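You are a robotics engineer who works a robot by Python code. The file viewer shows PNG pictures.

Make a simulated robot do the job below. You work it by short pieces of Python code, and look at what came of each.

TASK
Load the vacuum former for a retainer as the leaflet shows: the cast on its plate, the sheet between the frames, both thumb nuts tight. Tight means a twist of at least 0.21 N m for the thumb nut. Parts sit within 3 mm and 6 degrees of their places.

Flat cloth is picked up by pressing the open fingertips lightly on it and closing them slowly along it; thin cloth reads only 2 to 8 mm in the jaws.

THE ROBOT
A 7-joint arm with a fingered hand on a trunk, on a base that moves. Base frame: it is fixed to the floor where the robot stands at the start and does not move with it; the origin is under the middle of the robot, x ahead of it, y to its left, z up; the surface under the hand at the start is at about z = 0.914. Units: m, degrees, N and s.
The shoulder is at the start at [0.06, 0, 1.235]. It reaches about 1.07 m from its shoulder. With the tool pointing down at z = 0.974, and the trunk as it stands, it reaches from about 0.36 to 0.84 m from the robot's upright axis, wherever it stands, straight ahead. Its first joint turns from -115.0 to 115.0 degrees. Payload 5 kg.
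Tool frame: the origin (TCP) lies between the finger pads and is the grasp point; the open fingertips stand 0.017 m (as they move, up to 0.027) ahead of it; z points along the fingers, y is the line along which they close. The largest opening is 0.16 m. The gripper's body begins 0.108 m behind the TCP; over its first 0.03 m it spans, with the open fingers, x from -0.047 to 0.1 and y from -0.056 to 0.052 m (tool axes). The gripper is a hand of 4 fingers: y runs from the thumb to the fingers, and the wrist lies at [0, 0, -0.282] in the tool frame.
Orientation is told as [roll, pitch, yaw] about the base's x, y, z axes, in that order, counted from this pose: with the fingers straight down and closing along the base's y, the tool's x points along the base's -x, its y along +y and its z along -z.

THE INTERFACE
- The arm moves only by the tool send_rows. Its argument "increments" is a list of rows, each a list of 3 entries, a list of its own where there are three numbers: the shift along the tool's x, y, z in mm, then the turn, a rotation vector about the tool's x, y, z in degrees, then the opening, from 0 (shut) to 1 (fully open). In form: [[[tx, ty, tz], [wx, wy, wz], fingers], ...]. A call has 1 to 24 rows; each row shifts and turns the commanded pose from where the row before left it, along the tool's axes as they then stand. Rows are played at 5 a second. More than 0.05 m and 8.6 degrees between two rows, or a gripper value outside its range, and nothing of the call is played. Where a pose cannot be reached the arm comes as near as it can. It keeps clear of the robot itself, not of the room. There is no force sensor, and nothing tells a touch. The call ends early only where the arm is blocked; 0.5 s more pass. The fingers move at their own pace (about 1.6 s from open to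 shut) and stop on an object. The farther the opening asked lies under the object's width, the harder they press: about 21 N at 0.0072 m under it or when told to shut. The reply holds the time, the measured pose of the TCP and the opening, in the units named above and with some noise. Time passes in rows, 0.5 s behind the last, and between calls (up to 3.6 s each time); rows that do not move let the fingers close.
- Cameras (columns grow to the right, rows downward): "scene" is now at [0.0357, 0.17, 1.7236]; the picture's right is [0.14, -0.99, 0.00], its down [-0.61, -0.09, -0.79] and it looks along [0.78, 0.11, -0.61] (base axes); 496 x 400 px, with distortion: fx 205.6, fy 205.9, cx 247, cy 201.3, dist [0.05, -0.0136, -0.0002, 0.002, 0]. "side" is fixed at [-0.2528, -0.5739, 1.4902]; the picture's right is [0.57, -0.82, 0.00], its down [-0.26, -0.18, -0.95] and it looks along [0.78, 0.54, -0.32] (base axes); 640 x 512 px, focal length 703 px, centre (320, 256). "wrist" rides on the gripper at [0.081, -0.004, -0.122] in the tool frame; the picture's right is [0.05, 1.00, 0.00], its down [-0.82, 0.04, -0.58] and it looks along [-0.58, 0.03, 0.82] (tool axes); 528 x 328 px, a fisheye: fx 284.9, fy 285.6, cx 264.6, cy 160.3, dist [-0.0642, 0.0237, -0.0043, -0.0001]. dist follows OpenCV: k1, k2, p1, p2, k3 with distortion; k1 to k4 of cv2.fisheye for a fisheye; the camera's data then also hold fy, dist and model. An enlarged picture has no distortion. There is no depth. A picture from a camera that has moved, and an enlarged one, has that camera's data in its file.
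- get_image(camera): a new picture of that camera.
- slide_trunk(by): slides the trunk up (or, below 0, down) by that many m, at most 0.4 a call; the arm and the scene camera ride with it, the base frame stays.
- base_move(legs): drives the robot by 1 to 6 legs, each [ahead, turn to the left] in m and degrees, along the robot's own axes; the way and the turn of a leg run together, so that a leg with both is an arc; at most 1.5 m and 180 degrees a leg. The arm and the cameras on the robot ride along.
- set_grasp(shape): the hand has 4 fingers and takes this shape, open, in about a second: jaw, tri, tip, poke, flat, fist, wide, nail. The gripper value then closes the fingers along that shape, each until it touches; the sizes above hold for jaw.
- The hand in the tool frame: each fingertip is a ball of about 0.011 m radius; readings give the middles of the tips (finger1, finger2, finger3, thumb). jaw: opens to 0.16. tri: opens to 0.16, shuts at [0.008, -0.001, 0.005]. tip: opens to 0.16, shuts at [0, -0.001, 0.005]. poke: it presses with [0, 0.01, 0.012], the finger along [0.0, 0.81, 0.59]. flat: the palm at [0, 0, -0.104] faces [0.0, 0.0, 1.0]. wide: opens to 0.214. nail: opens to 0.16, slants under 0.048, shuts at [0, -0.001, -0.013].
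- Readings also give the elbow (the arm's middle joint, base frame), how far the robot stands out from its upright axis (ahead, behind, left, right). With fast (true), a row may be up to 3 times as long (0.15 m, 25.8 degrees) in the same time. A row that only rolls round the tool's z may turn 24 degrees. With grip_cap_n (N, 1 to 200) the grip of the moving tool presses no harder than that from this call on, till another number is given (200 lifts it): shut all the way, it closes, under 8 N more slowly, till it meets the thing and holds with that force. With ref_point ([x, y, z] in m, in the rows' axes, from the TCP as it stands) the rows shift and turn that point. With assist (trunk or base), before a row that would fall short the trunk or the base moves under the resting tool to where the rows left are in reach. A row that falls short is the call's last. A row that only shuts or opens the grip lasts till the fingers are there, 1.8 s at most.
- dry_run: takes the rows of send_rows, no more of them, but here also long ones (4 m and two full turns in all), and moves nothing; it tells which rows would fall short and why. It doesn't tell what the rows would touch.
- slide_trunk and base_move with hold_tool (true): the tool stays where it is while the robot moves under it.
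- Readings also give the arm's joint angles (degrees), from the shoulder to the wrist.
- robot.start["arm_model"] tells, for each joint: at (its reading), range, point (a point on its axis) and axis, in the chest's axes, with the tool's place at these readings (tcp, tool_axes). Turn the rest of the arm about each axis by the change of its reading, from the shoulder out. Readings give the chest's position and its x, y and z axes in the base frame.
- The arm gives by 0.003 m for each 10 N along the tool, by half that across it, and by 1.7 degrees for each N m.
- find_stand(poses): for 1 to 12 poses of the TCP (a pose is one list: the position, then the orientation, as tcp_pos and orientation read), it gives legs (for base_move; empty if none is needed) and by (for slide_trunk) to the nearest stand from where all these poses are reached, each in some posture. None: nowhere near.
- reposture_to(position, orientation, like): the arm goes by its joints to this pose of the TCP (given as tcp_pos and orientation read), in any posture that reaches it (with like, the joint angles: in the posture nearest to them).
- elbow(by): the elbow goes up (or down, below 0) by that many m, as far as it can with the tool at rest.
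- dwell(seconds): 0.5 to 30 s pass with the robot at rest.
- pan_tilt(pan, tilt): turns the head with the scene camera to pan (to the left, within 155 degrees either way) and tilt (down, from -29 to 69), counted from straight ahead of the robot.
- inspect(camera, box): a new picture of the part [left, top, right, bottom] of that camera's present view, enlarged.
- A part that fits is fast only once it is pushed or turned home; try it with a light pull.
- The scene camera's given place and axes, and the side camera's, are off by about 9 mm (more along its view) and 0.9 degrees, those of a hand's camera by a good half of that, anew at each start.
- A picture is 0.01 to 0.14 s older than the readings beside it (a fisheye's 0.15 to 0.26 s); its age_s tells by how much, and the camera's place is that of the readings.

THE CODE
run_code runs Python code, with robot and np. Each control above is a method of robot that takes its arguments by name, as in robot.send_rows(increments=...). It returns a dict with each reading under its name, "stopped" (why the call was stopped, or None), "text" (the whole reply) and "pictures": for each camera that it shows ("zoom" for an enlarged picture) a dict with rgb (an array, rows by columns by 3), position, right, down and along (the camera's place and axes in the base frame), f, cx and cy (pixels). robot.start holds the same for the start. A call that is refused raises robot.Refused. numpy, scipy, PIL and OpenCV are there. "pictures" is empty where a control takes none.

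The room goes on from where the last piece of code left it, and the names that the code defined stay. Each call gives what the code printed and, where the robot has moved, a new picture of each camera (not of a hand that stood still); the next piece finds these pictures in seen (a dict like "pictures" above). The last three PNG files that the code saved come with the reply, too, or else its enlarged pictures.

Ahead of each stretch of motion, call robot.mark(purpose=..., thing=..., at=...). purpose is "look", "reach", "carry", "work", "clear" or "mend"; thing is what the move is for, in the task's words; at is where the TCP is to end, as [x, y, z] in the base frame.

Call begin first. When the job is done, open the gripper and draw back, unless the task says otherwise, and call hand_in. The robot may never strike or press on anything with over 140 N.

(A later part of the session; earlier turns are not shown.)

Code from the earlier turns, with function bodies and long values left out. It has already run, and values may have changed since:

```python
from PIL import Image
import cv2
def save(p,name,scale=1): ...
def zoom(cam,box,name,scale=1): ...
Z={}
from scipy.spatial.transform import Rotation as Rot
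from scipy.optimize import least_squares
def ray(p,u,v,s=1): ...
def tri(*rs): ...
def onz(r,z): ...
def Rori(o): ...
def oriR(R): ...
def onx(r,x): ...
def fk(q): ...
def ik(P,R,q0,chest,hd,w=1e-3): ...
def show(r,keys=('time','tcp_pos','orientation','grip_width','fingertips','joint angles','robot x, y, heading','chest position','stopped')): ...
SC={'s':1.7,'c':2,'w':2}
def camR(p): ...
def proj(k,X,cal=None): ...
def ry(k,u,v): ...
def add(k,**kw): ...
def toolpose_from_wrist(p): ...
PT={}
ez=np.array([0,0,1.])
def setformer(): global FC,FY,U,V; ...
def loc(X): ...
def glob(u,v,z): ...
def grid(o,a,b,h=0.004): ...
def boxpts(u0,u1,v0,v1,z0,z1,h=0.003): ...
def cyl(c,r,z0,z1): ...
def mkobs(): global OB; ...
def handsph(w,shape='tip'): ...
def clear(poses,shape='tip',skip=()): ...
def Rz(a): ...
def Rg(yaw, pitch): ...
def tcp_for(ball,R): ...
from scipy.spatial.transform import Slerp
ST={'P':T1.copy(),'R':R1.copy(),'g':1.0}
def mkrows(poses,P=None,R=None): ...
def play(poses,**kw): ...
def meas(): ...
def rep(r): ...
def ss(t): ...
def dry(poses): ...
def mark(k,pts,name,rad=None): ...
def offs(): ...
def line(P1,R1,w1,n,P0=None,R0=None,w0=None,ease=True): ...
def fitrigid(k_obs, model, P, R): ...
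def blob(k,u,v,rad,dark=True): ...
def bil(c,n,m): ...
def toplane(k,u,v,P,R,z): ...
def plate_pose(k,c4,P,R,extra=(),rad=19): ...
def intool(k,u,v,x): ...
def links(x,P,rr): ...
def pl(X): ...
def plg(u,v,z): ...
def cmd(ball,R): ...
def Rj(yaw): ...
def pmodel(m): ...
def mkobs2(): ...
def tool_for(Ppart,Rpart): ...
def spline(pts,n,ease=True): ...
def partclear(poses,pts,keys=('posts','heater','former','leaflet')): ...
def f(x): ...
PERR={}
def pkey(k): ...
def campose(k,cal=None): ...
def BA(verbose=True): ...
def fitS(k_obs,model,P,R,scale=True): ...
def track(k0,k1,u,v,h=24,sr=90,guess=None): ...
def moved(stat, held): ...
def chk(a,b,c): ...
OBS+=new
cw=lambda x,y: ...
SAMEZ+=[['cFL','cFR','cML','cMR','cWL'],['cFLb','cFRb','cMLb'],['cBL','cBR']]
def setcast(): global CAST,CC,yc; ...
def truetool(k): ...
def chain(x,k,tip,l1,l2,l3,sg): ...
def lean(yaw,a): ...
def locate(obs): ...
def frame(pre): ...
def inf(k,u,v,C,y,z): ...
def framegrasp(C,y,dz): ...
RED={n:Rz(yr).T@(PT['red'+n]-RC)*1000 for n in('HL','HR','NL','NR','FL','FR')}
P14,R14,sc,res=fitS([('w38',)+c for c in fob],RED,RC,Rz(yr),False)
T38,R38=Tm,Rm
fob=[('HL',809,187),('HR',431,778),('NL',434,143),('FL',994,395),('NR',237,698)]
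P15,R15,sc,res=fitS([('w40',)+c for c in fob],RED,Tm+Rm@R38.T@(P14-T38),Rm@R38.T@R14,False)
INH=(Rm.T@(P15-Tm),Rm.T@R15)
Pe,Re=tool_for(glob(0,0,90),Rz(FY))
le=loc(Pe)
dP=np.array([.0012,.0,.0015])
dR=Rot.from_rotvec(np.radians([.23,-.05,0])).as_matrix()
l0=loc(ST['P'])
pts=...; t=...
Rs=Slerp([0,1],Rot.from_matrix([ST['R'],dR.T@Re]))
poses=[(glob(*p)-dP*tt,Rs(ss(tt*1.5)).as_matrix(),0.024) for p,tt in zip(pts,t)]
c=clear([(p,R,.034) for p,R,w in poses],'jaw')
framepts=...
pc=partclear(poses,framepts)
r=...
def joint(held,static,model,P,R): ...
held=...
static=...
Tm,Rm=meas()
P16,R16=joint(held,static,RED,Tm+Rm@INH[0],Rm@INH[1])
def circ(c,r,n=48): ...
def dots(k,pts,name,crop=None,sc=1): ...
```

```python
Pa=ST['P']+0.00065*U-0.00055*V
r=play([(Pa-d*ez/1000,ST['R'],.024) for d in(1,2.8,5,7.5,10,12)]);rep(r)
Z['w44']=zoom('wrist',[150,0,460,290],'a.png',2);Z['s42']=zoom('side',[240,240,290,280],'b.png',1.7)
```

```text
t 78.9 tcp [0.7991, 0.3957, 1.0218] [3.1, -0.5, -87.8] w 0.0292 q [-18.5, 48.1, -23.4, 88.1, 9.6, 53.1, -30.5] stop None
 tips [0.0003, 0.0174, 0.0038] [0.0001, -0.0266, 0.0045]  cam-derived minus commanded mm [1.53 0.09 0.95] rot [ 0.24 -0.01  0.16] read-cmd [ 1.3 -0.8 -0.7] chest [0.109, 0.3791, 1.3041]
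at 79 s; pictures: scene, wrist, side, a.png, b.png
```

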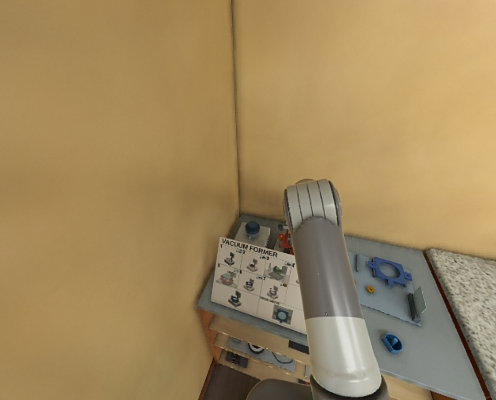

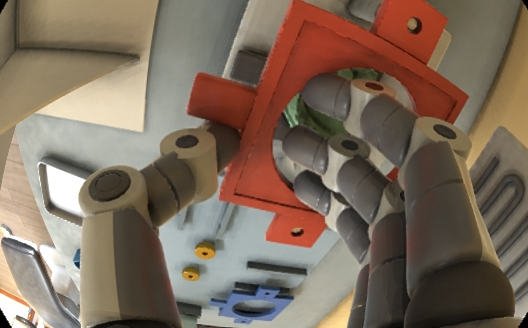

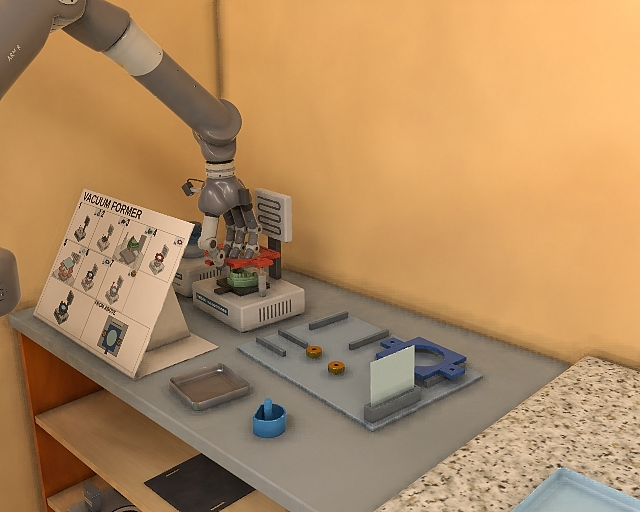

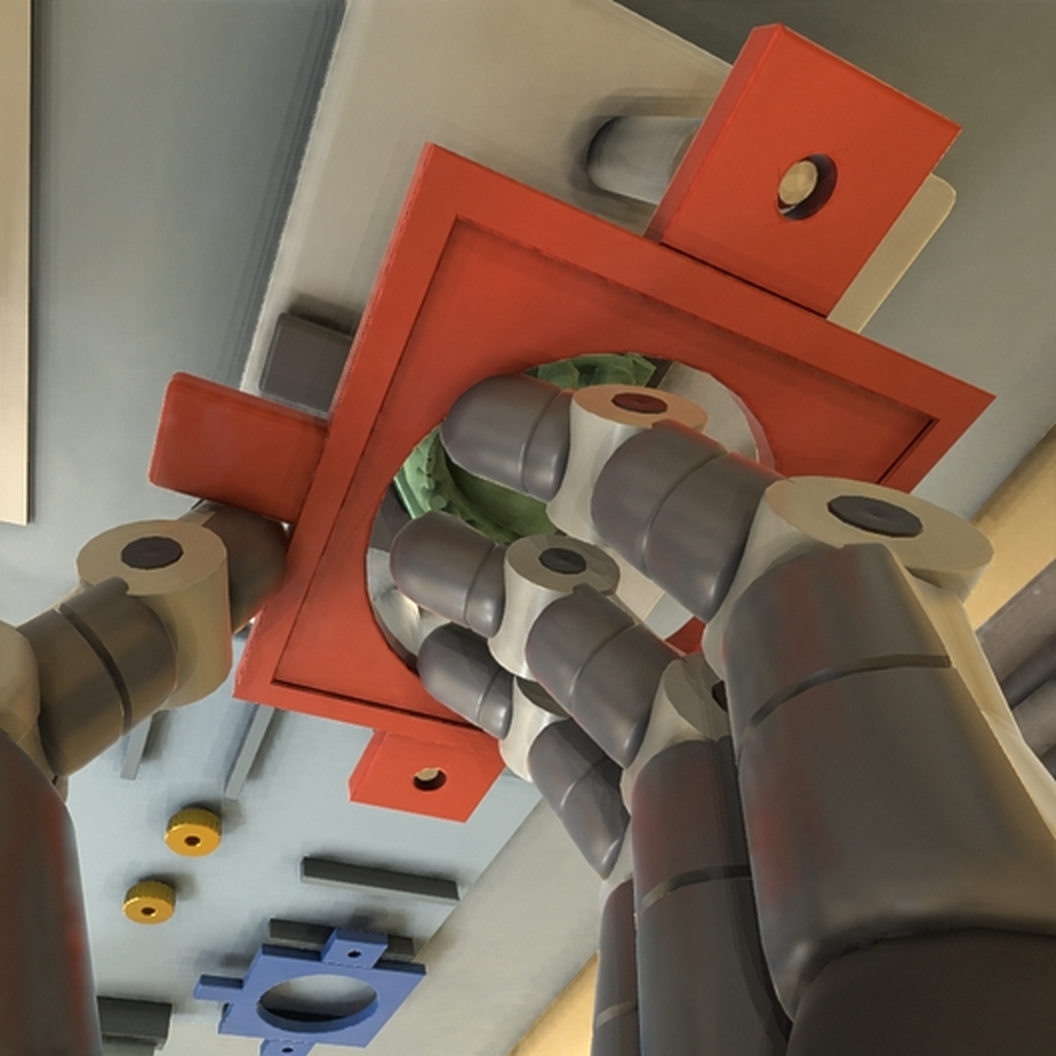

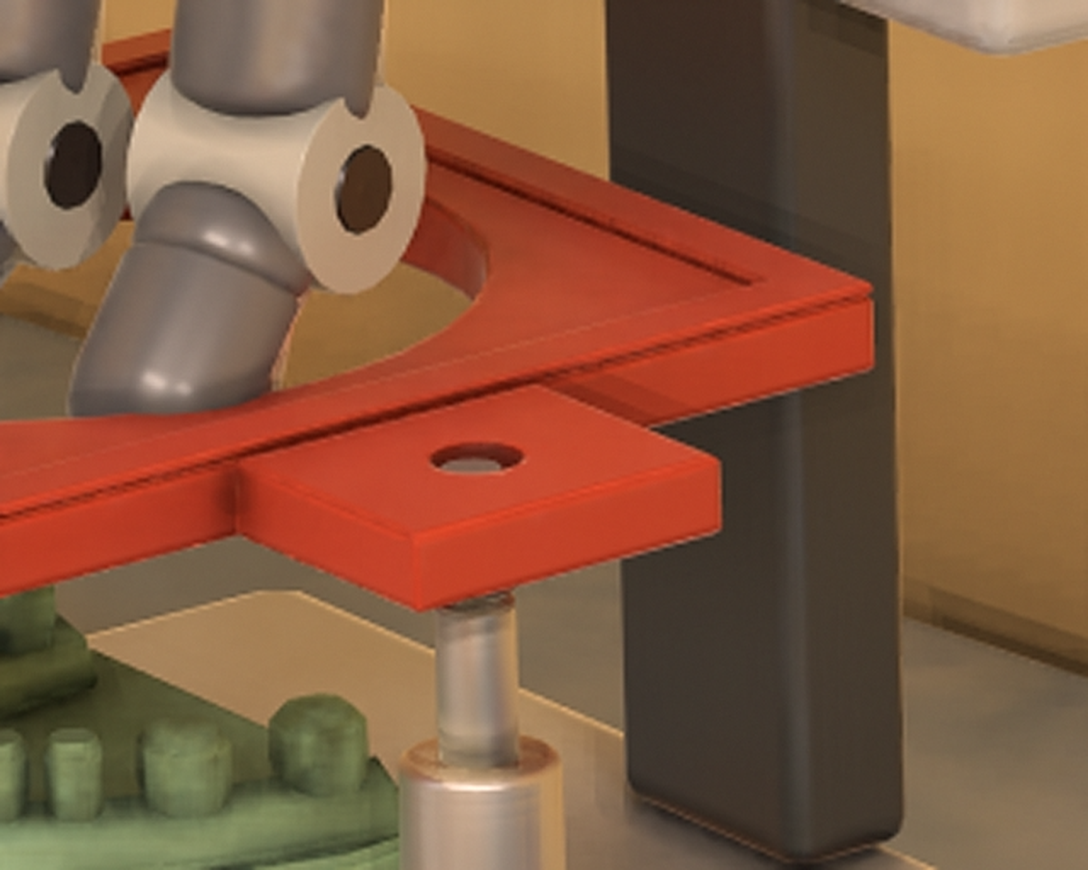

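```python
Pa=ST['P']-0.0003*U+0.0001*V
r=play([(Pa-d*ez/1000,ST['R'],.024) for d in(4,9,14,18,20.8,22)]);rep(r)
Z['w45']=zoom('wrist',[150,0,460,290],'a.png',2);Z['s43']=zoom('side',[240,250,290,290],'b.png',1.7);Z['s44']=zoom('side',[340,338,450,436],'c.png',1.7)
```

```text
t 80.4 tcp [0.799, 0.3957, 1.0] [3.1, -0.5, -87.7] w 0.029 q [-17.8, 49.9, -22.4, 88.3, 11.0, 50.6, -30.3] stop None
 tips [0.0003, 0.0174, 0.0038] [0.0001, -0.0266, 0.0045]  cam-derived minus commanded mm [ 0.92 -0.46  1.02] rot [ 0.2  -0.05  0.2 ] read-cmd [ 1.5 -1.  -0.5] chest [0.1089, 0.3791, 1.3041]
at 80 s; pictures: scene, wrist, side, a.png, b.png, c.png
```

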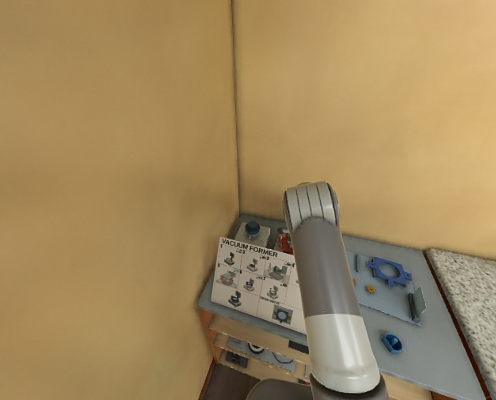

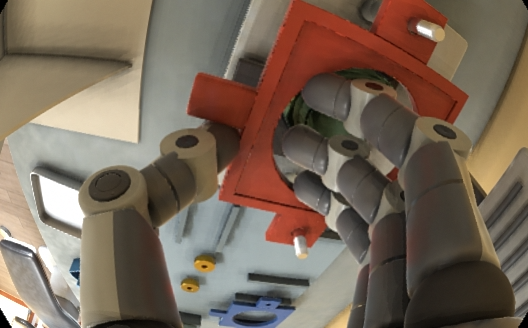

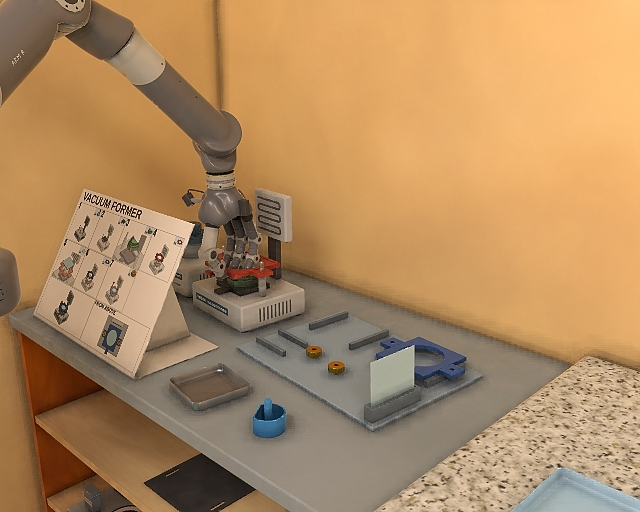

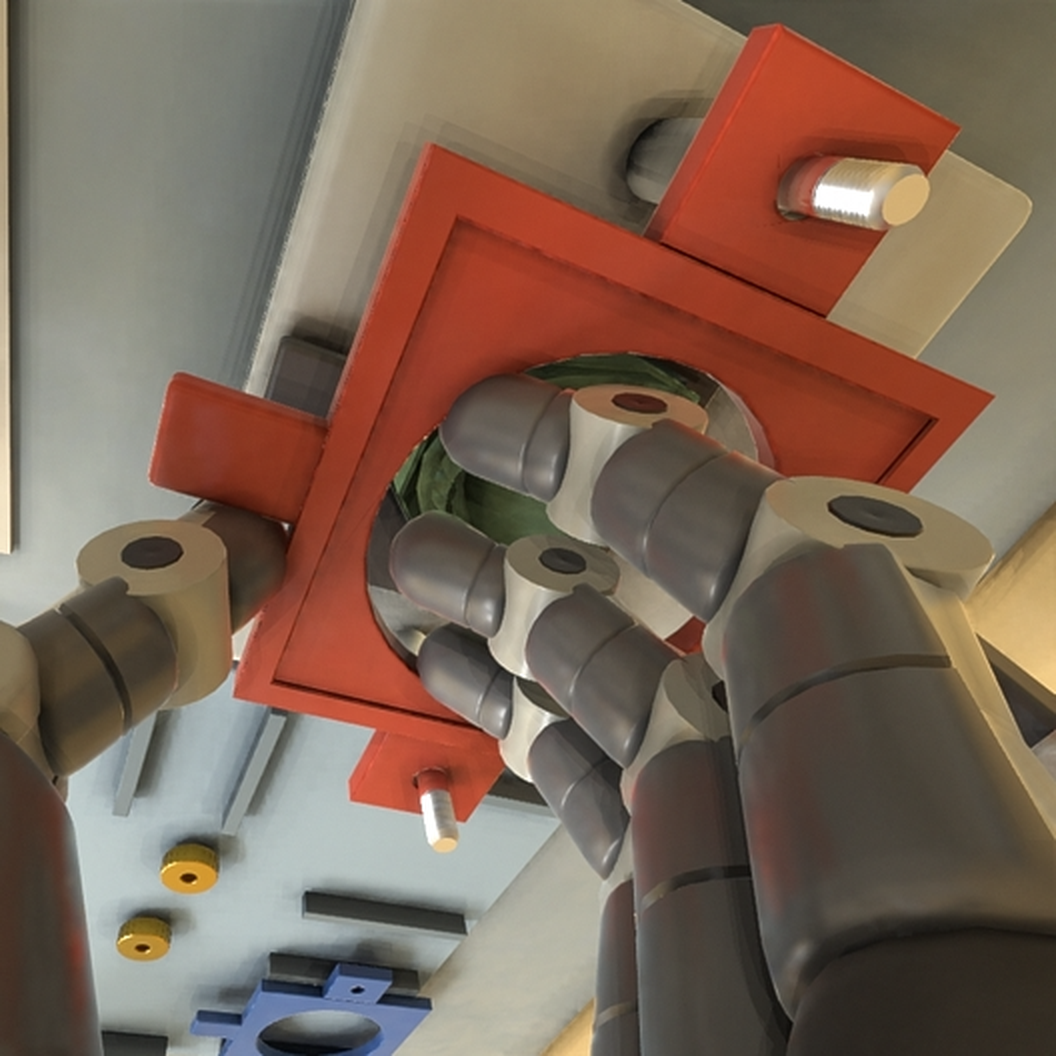

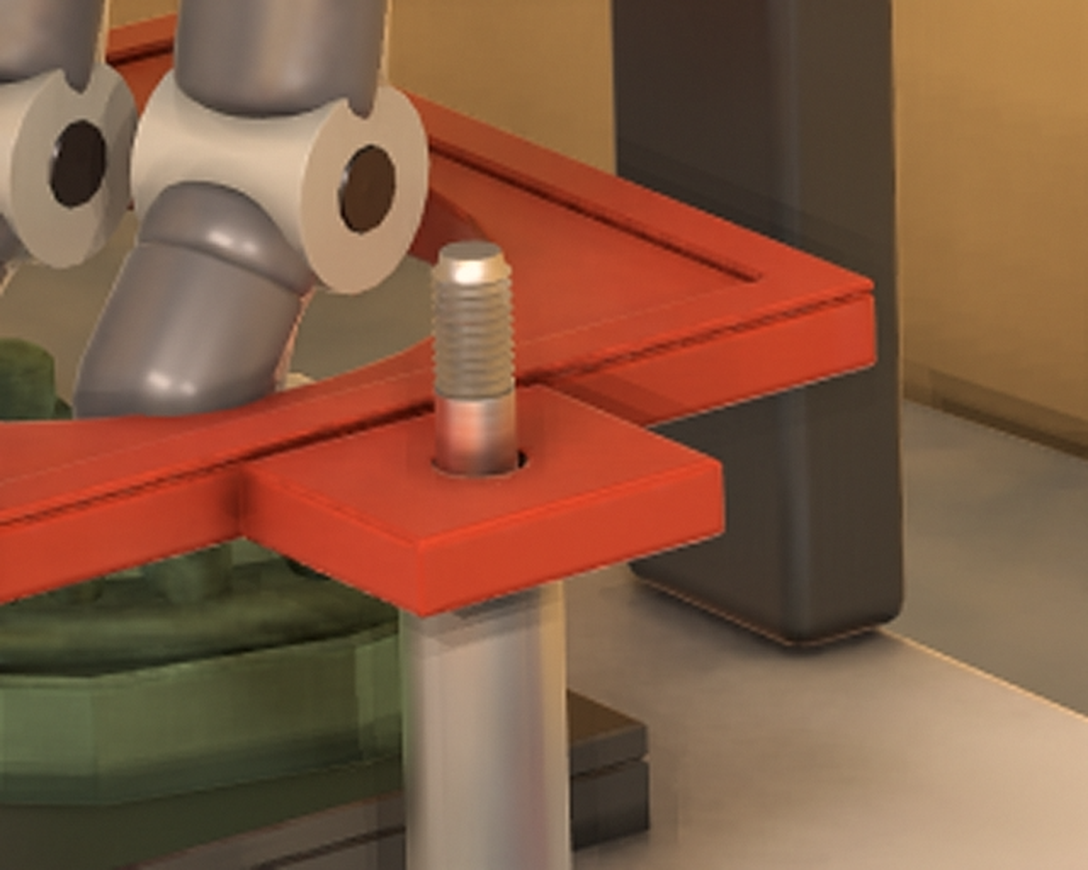

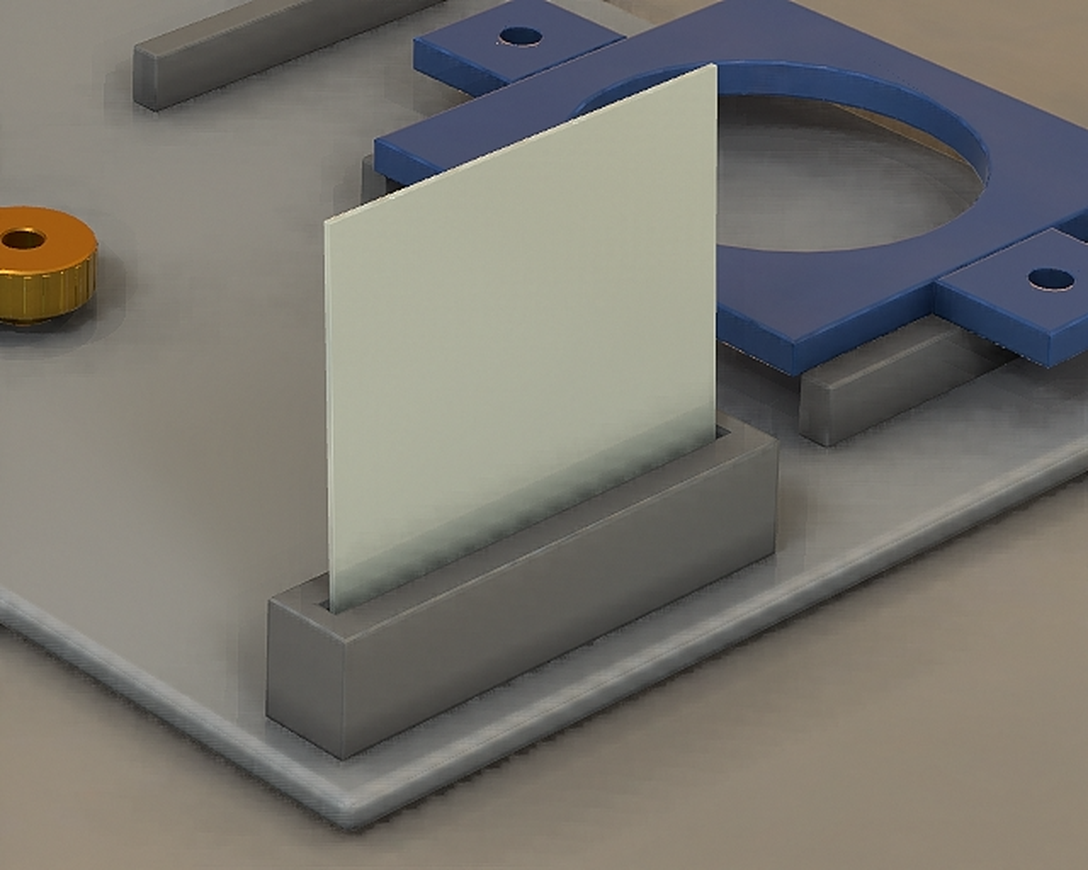

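```python
NT,FT=PT['sheetNT'],PT['sheetFT'];print(NT,FT,np.linalg.norm(FT-NT))
su=(FT-NT);su[2]=0;su/=np.linalg.norm(su);sv=np.cross(ez,su);ys=np.degrees(np.arctan2(su[1],su[0]));print(ys)
def meetline(a,b,c):
    # point on ray a that lies in the plane through camera b and its two pixels
    o,d=a;o2,d1=b;_,d2=c;n=np.cross(d1,d2);return o+d*((o2-o)@n)/(d@n)
for nm,X in [('near',meetline(ry('s44',333,612),ry('w0',481,349),ry('w0',577,497))),('near2',meetline(ry('s44',333,612),ry('w2',326,155),ry('w2',217,252))),('far',meetline(ry('s44',716,438),ry('w0',331,577),ry('w0',399,737))),('far2',meetline(ry('s44',716,438),ry('w29',855,373),ry('w29',922,801)))]:
    print(nm,np.round([(X-NT)@su*1000,(X-NT)@sv*1000,(X-NT)[2]*1000],1))
PP=27
def sheetR(N,Up,roll=1.0):
    zt=-(N*np.cos(np.radians(PP))+Up*np.sin(np.radians(PP)));xt=-Up*np.cos(np.radians(PP))+N*np.sin(np.radians(PP))
    R=np.array([xt,np.cross(zt,xt),zt]).T
    return R@Rot.from_euler('x',-roll,degrees=True).as_matrix()
Rsg=sheetR(sv,ez);pin=(NT+FT)/2-0.025*ez;Psg=pin-Rsg@np.array([0,-.0013,.005])
print(Psg,oriR(Rsg),[(((Psg+Rsg@np.array(t))-pin)@np.array([su,sv,ez]).T*1000).round(1) for t in([0,.061,.0062],[0,-.0635,.004])])
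l0=loc(ST['P']);Pspre=Psg+0.03*sv+0.03*ez;lc=loc(Pspre);print(l0,lc)
A=[(ST['P']-0.0005*ez,ST['R'],0.040),(ST['P']-0.0005*ez,ST['R'],0.055)]
Wp=np.array([-55,-330,125.])
pts,t=spline([l0+[0,0,20],[l0[0]-6,l0[1]-4,100],[-58,-70,122],[-58,-200,130],Wp],10,ease=False)
pts=np.vstack([l0+[0,0,7],l0+[0,0,20],pts[:-1],pts[-1]+[0,10,0],pts[-1]])
Rs=Slerp([0,1],Rot.from_matrix([ST['R'],Rsg]));n=len(pts)
B=[(glob(*p),Rs(0.45*np.clip((i-5)/(n-6),0,1)).as_matrix(),0.055+(0.15-0.055)*ss((i-5)/(n-6))) for i,p in enumerate(pts)]
C=line(Pspre,Rsg,0.116,9,P0=B[-1][0],R0=B[-1][1],w0=.16)
print(clear(A+B,'jaw'),clear([B[-1][:2]+(.16,)]+C+[(Psg,Rsg,.116)],'tip'),sep='\n');dry(A+B+C+[(Psg,Rsg,.116)])
```

```text
[ 0.6091 -0.0702  0.9904] [ 0.7064 -0.0966  0.9892] 0.10075874051077444
-15.184447916526027
near [ -4.1  -7.1 -73. ]
near2 [  0.6  -2.3 -76.9]
far [ 96.   -6.8 -73.8]
far2 [100.8  -2.5 -77.3]
[ 0.6601 -0.0794  0.9671] [   1.      -63.     -105.1844] [array([62.3, -0.1, -0.1]), array([-62.2,  -0.1,  -0. ])]
[-45.2596 -14.9447  56.2666] [ -54.1596 -480.4126   52.8862]
{'leaflet': (np.float64(42.2), 6, (0, -61, -58)), 'heater': (np.float64(39.8), 1, (-30, 59, -58)), 'posts': (np.float64(21.1), 0, (-30, 30, 6)), 'former': (np.float64(38.6), 0, (0, -32, 4)), 'sheet': (np.float64(175.6), 14, (0, -87, 4))}
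{'leaflet': (np.float64(91.6), 6, (0, 0, -282)), 'heater': (np.float64(154.8), 6, (0, 0, -282)), 'posts': (np.float64(132.5), 9, (0, 0, -282)), 'former': (np.float64(157.9), 10, (0, 0, -282)), 'sheet': (np.float64(6.9), 10, (0, -70, 4))}
max step 42.4264781946369 5.906620994274138 25
every row is in reach
fingertips at the last pose, as now bent (base frame): [[0.686, -0.078, 0.937], [0.676, -0.088, 0.964], [0.68, -0.105, 0.99], [0.633, -0.077, 0.964]]
at 80 s; pictures: scene, wrist, side
```

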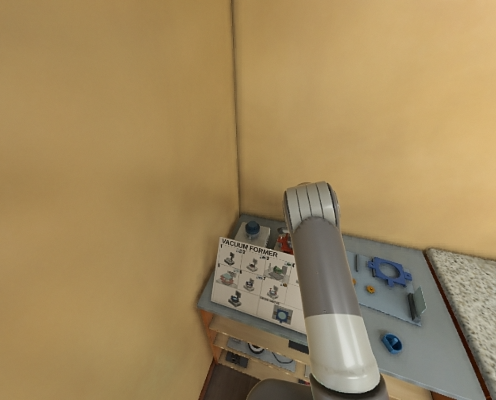

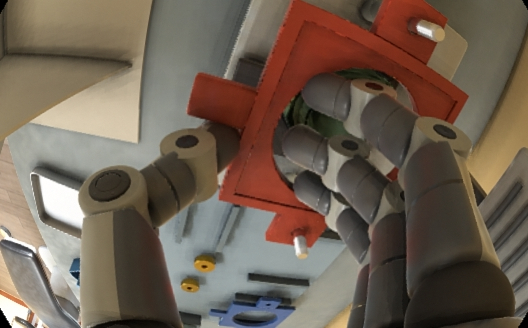

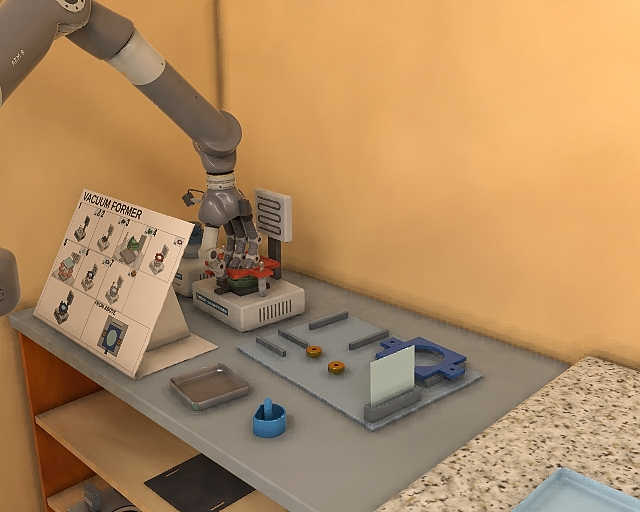

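```python
robot.mark(purpose='clear',thing='red frame',at=B[2][0].round(4).tolist())
r=play(A);show(r,('time','grip_width'))
robot.mark(purpose='reach',thing='sheet',at=Psg.round(4).tolist())
r=play(B);r=robot.set_grasp(shape='tip');ST['g']=1.0
r=play(C);r=robot.dwell(seconds=0.5);rep(r);print(r['fingertips'],r['elbow'])
Z['s45']=zoom('side',[205,240,295,312],'a.png',1.7);Z['w46']=zoom('wrist',[120,0,420,300],'b.png',2);Z['s46']=zoom('side',[320,290,470,436],'c.png',1.7)
```

```text
time 82.0
grip_width 0.0541
t 90.2 tcp [0.6673, -0.0499, 0.994] [1.1, -62.7, -105.2] w 0.1162 q [-22.0, 86.6, -61.2, 87.9, -7.8, 40.6, 1.7] stop None
 tips [-0.0001, 0.0691, 0.0061] [-0.0001, -0.0707, 0.0042]  cam-derived minus commanded mm [ 0.35  2.41 -2.42] rot [ 0.34 -0.06 -0.09] read-cmd [-0.6  0.6 -3.1] chest [0.1079, 0.3791, 1.3059]
[[0.03, 0.1244, -0.0141], [-0.0001, 0.0691, 0.0061], [-0.0299, 0.1213, -0.0125], [-0.0001, -0.0707, 0.0042]] [0.5425, 0.4873, 1.3099]
at 90 s; pictures: scene, wrist, side, a.png, b.png, c.png
```

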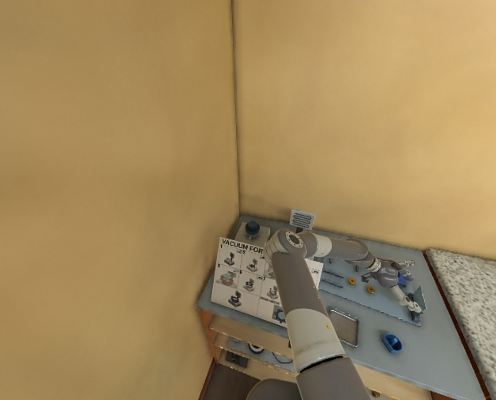

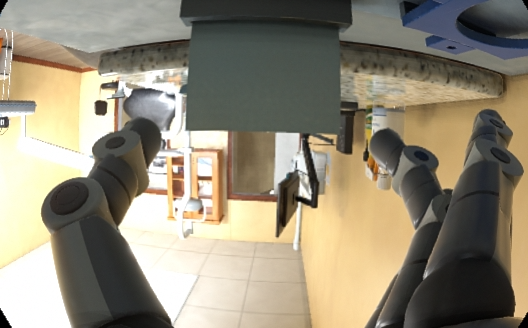

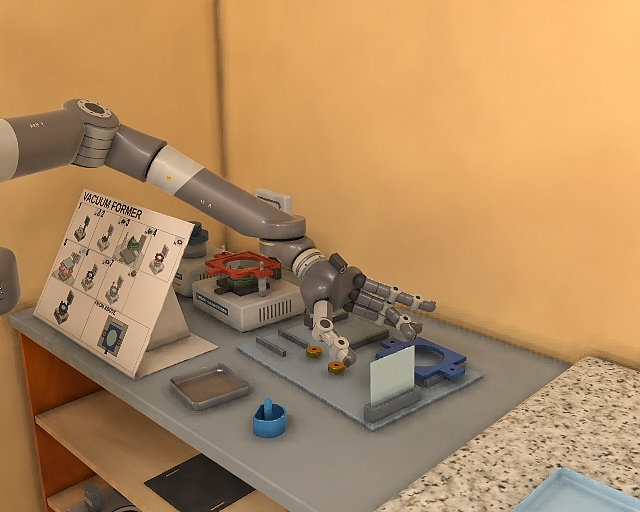

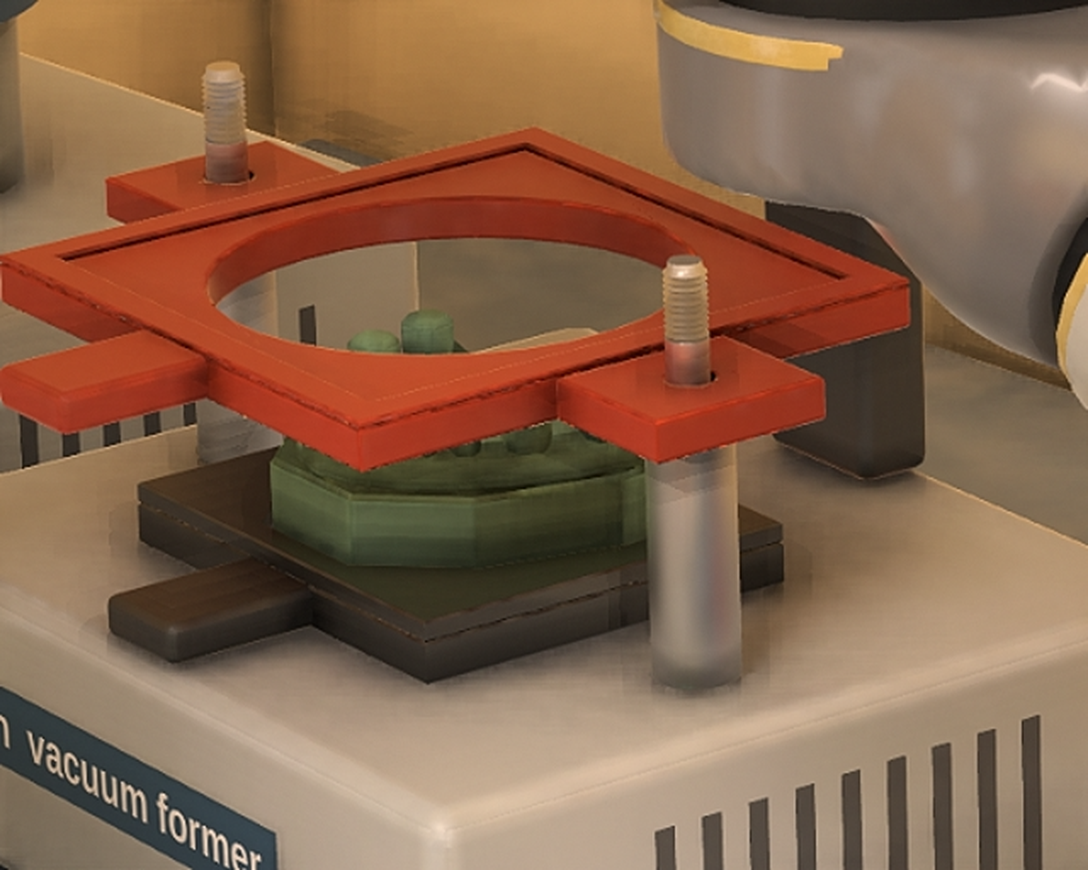

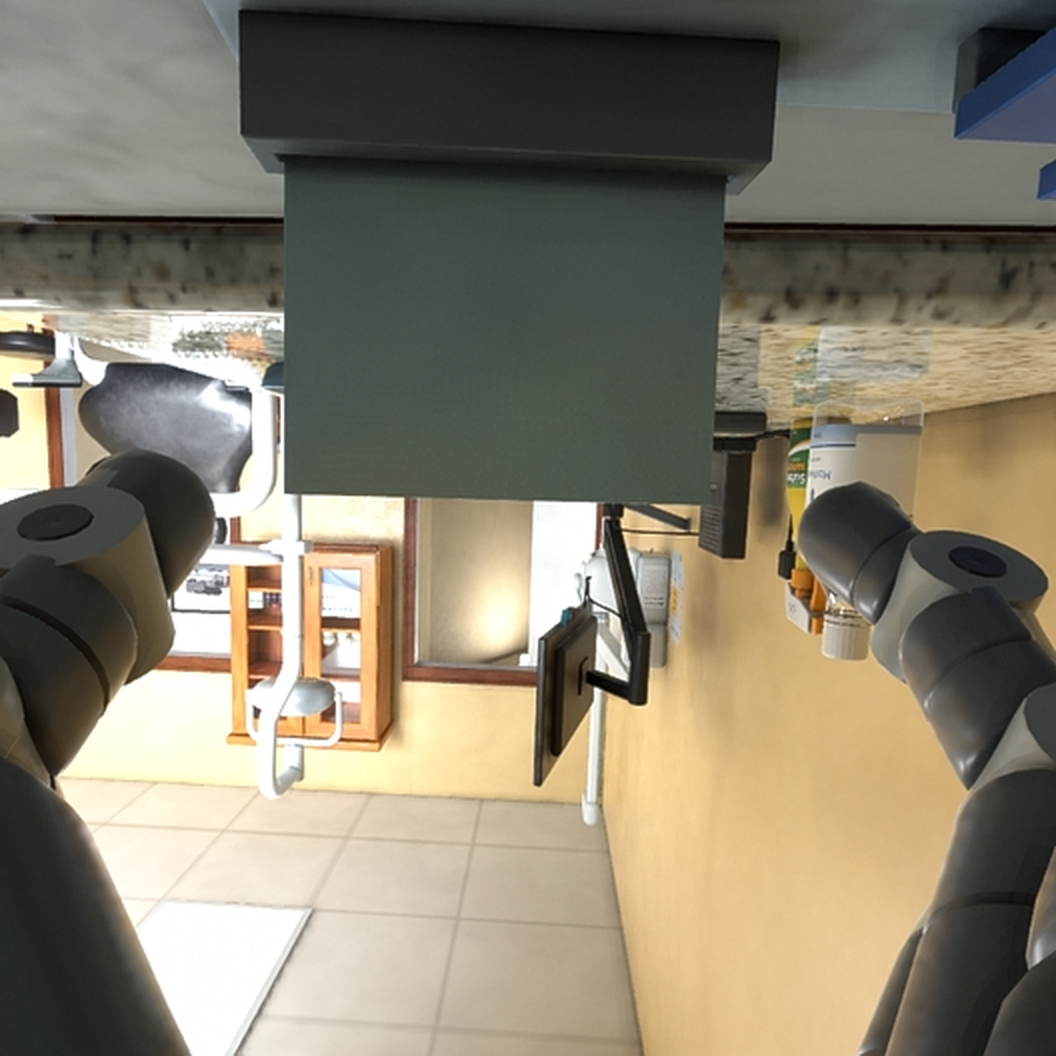

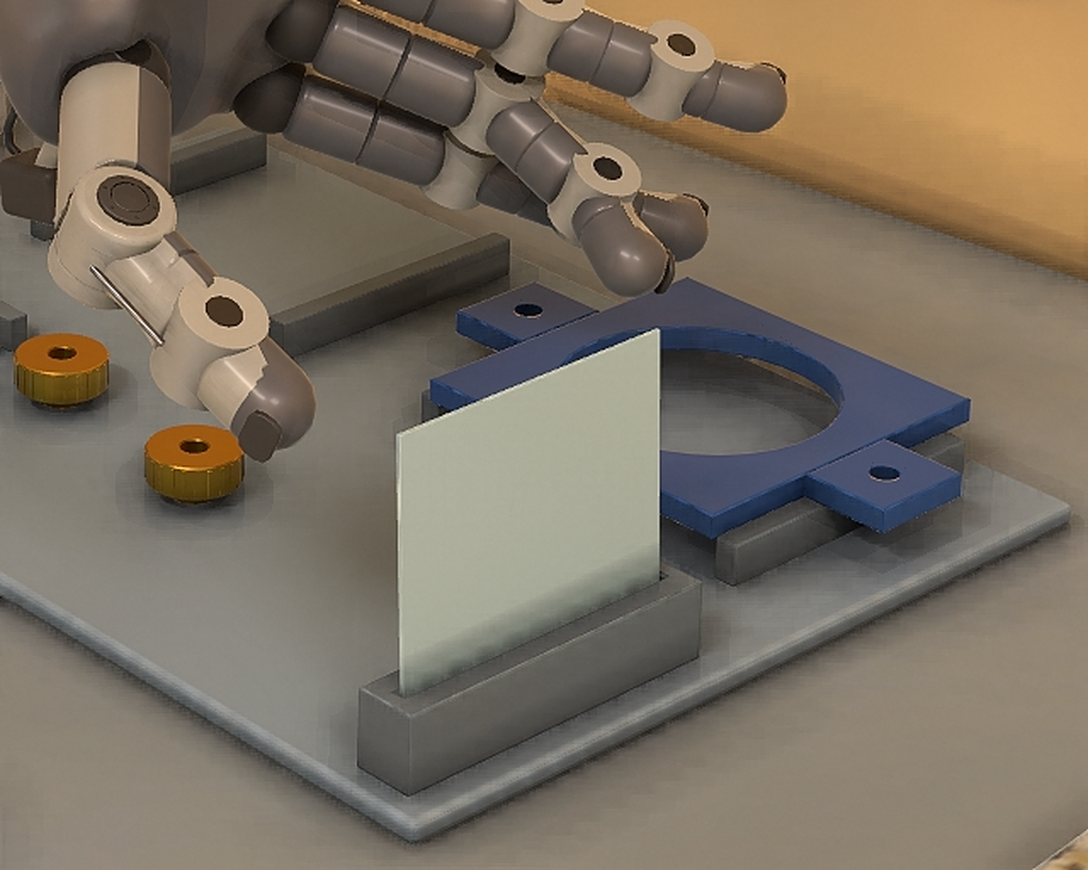

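```python
r=robot.elbow(by=0.15);show(r,('time','tcp_pos','orientation','joint angles','elbow','stopped'))
r=robot.dwell(seconds=0.5);rep(r)
Z['w47']=zoom('wrist',[120,0,420,300],'b.png',2);Z['s47']=zoom('side',[320,290,470,436],'c.png',1.7);Z['c13']=zoom('scene',[375,262,435,326],'a.png',2)
```

```text
time 92.4
tcp_pos [0.6661, -0.0517, 0.9951]
orientation [1.1, -62.5, -105.1]
joint angles [-20.3, 86.8, -58.1, 86.5, -12.9, 40.5, 6.8]
elbow [0.5456, 0.479, 1.3275]
stopped None
t 92.9 tcp [0.6661, -0.0517, 0.9951] [1.1, -62.5, -105.1] w 0.1162 q [-20.3, 86.7, -58.1, 86.5, -12.9, 40.5, 6.8] stop None
 tips [-0.0001, 0.0691, 0.0061] [-0.0001, -0.0707, 0.0042]  cam-derived minus commanded mm [-1.17 -0.04 -1.8 ] rot [ 0.44 -0.11 -0.05] read-cmd [-1.8 -1.2 -2. ] chest [0.1065, 0.3793, 1.3267]
at 93 s; pictures: scene, wrist, side, b.png, c.png, a.png
```

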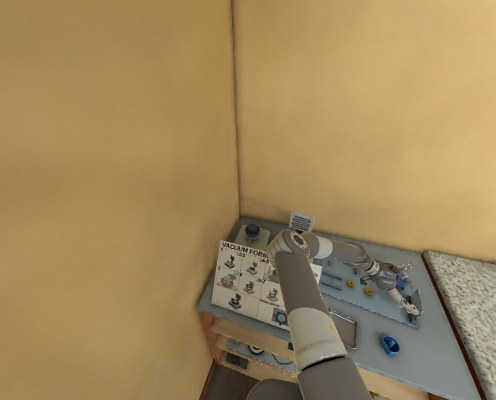

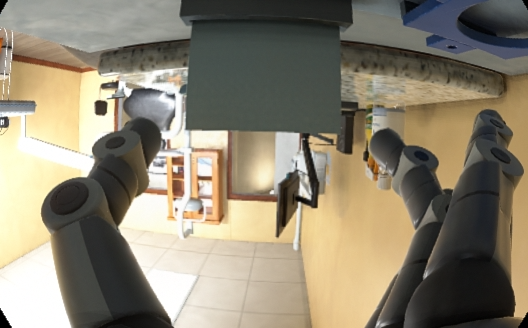

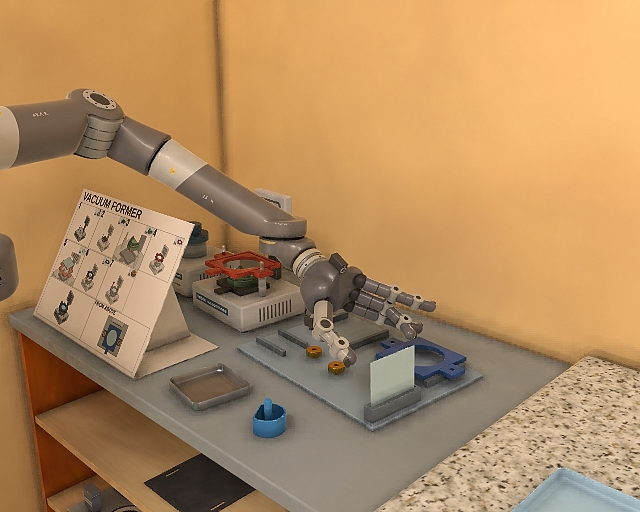

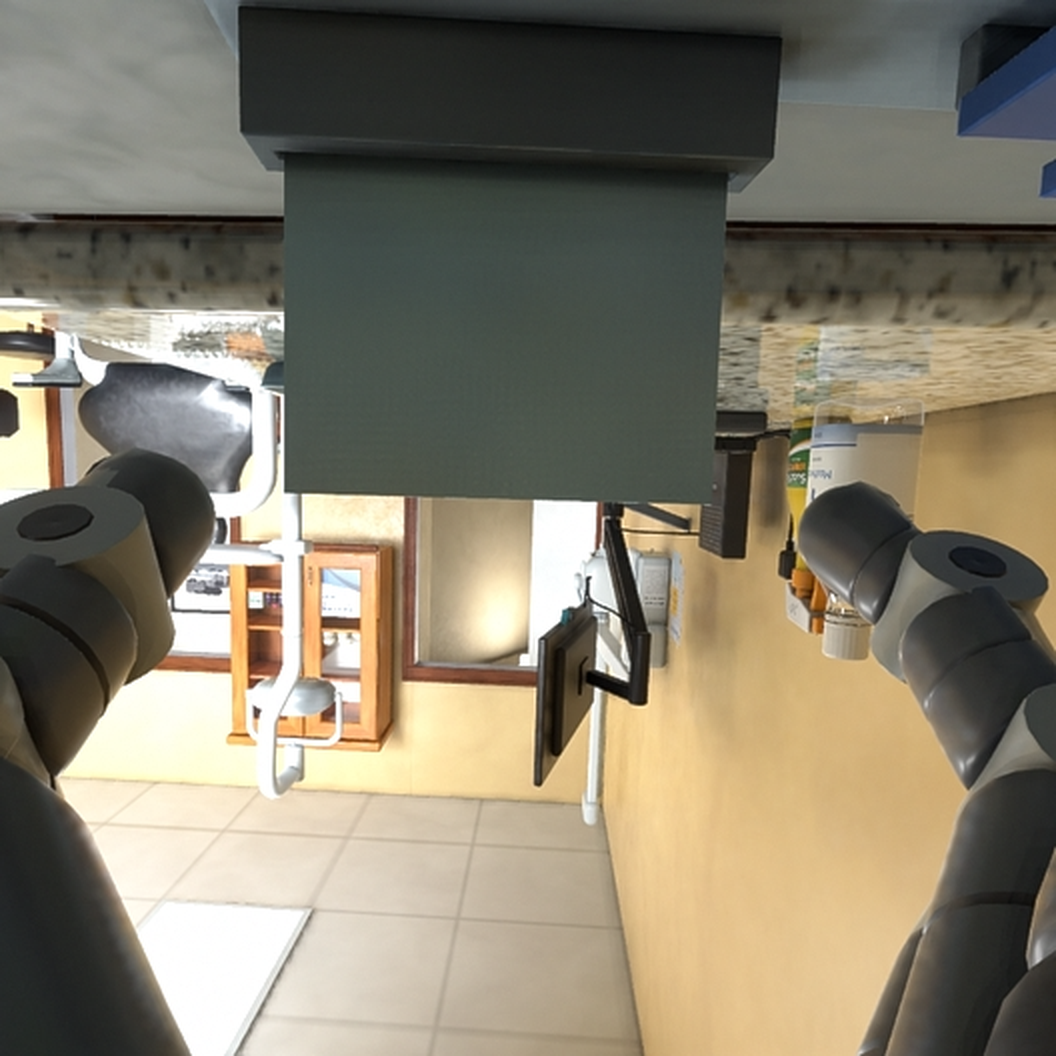

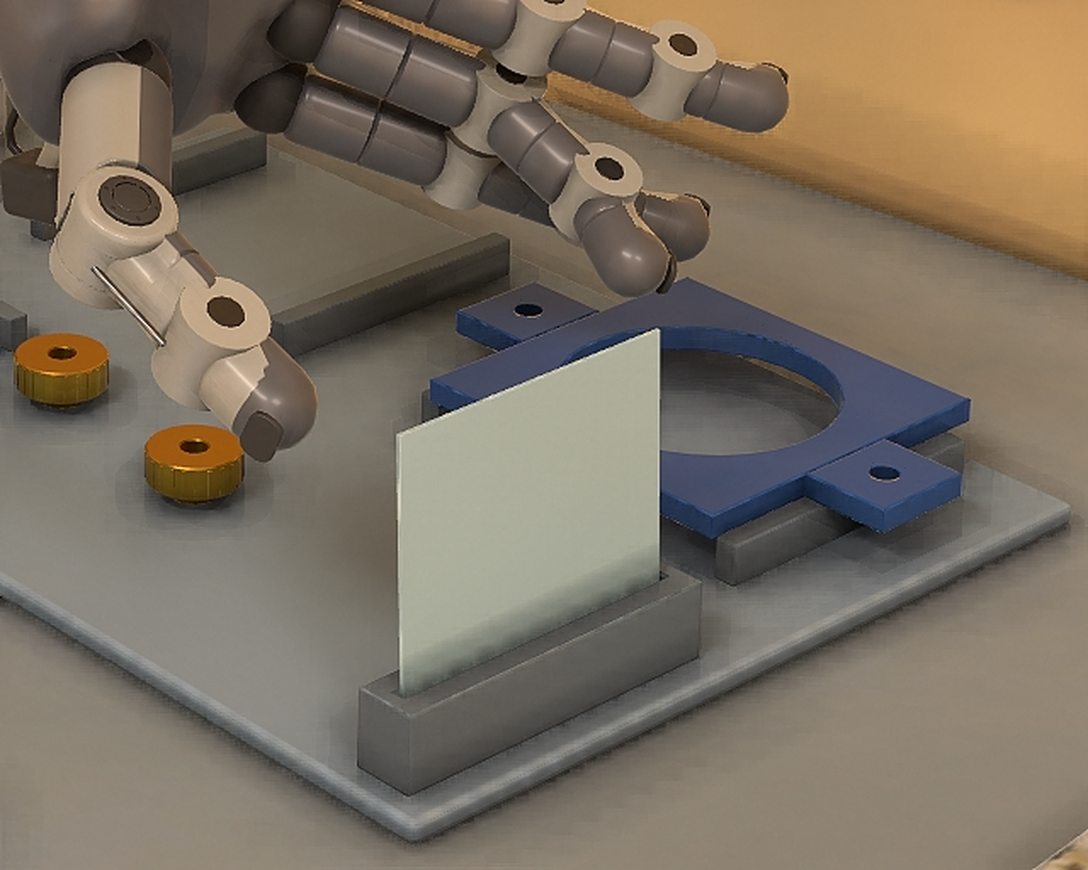

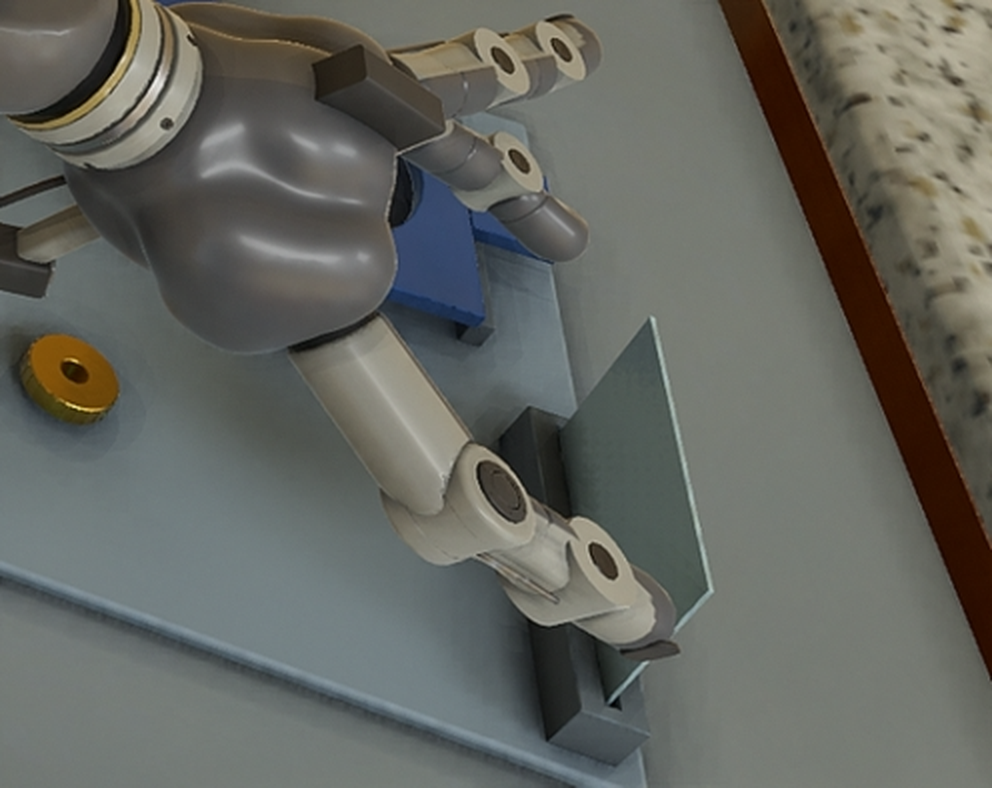

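```python
OBS[:]=[o for o in OBS]
add('w47',sheetNT=(284,492),sheetFT=(710,503),slotN=(284,155),slotF=(728,175),bluNL=(961,135),holdNL=(240,132),holdFL=(774,158),holdNLb=(238,6),holdFLb=(782,38))
add('c13',sheetNT=(710,591),sheetFT=(653,318),nut2=(74,371),slotN=(607,703),holdNL=(583,707),holdNLb=(548,741),holdFL=(528,407))
add('s44',sheetNT=(327,221),sheetFT=(714,65),slotN=(332,610),slotF=(715,436),holdNL=(268,601),holdNLb=(266,716))
add('w2',slotN=(327,155),holdNL=(363,141),holdNLb=(394,118),holdFL=(334,524));add('w29',slotF=(855,373),holdFL=(911,347),holdFLb=(895,257))
SAMEZ+=[['sheetNT','sheetFT'],['holdNL','holdFL']]
BA();setformer();mkobs2()
NT,FT=PT['sheetNT'],PT['sheetFT'];su=(FT-NT);su[2]=0;su/=np.linalg.norm(su);sv=np.cross(ez,su);SM=np.array([su,sv,ez]).T
print(NT,FT,[((PT[n]-NT)@SM*1000).round(1) for n in('sheetFT','slotN','slotF','holdNL','holdNLb')])
Tm,Rm=truetool('w47');print(Tm-ST['P'],Rot.from_matrix(Rm@ST['R'].T).as_rotvec(degrees=True))
tp=np.array(r['fingertips'])@Rm.T+Tm
mark('s47',tp,'a.png',.011);mark('c13',tp,'b.png',.011)
```

```text
s [ 3.3306 -1.297   1.2593] [ 0.5664 -0.4128 -0.0618]
c [  6.0783  -2.1551 -16.9667] [-0.253  -0.4757 -0.061 ]
w [-2.6541  4.8988 -1.4875] [0.1558 0.2041 0.4106]
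rms 22.925058850587288 [('sheetNT', 'c13', array([4.5, 0.3])), ('holdNL', 'c13', array([-4.3,  3.8])), ('plNL', 'c2', array([ 1.1, -4.3])), ('bluNL', 'c3', array([69.6, 43.4])), ('sheetFT', 'c3', array([-3. , -2.4])), ('baseR', 's1', array([1. , 4.6])), ('sheetFT', 's44', array([6.6, 1.2])), ('bluNL', 'w17', array([-88. , 100.4])), ('sheetNT', 'w2', array([ 4.3, -0.5])), ('sheetFT', 'w2', array([3.7, 0.2])), ('bluNL', 'w2', array([-89.1, -65.5])), ('slotF', 'w29', array([ 1.3, -3.3])), ('sheetFT', 'w47', array([-12.5,  -0.4])), ('slotF', 'w47', array([-6.6,  1.2])), ('bluNL', 'w47', array([ 215.6, -141.5])), ('holdFL', 'w47', array([-8.8,  2.5])), ('holdNLb', 'w47', array([2.3, 6.7])), ('bluNL', 'w7', array([171.2, 111.1]))]
pose errs [[0.1, -0.0, 0.2, 0.1, -0.2, -0.2], [-0.0, -0.0, -0.1, 0.3, 0.4, 0.8], [0.0, 0.0, -0.1, -0.3, -0.3, -0.2], [-0.0, 0.0, -0.0, -0.3, -0.1, -0.4], [-0.0, 0.1, 0.1, -0.4, 0.3, -0.5], [0.1, -0.5, -0.3, -1.2, -2.7, 1.7], [-0.4, 0.1, 0.8, 0.6, 3.0, 0.4], [1.9, -1.3, -3.3, -21.8, 2.9, -2.8], [-0.2, 0.5, 0.0, -0.6, -2.8, 10.9], [-0.7, 2.0, -2.0, 3.3, 5.3, -6.2], [-0.1, -0.2, 0.2, 1.7, -3.3, 1.9], [1.3, -0.1, 0.5, 1.5, 0.2, -0.1], [0.3, -0.1, -0.1, -0.5, -0.6, -0.0], [-1.0, 0.2, 0.9, 0.2, -0.1, -0.4]]
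[ 0.6096 -0.0697  0.9924] [ 0.7065 -0.096   0.9922] [array([100.4,  -0. ,  -0.3]), array([  0.2,  -2.6, -76. ]), array([101.2,  -2.5, -76.3]), array([ -6.4,   6.7, -76.3]), array([ -6.4,   7. , -99.8])]
[ 0.0019  0.0027 -0.0005] [-0.7338  0.3455  0.1366]
at 93 s; pictures: a.png, b.png
```

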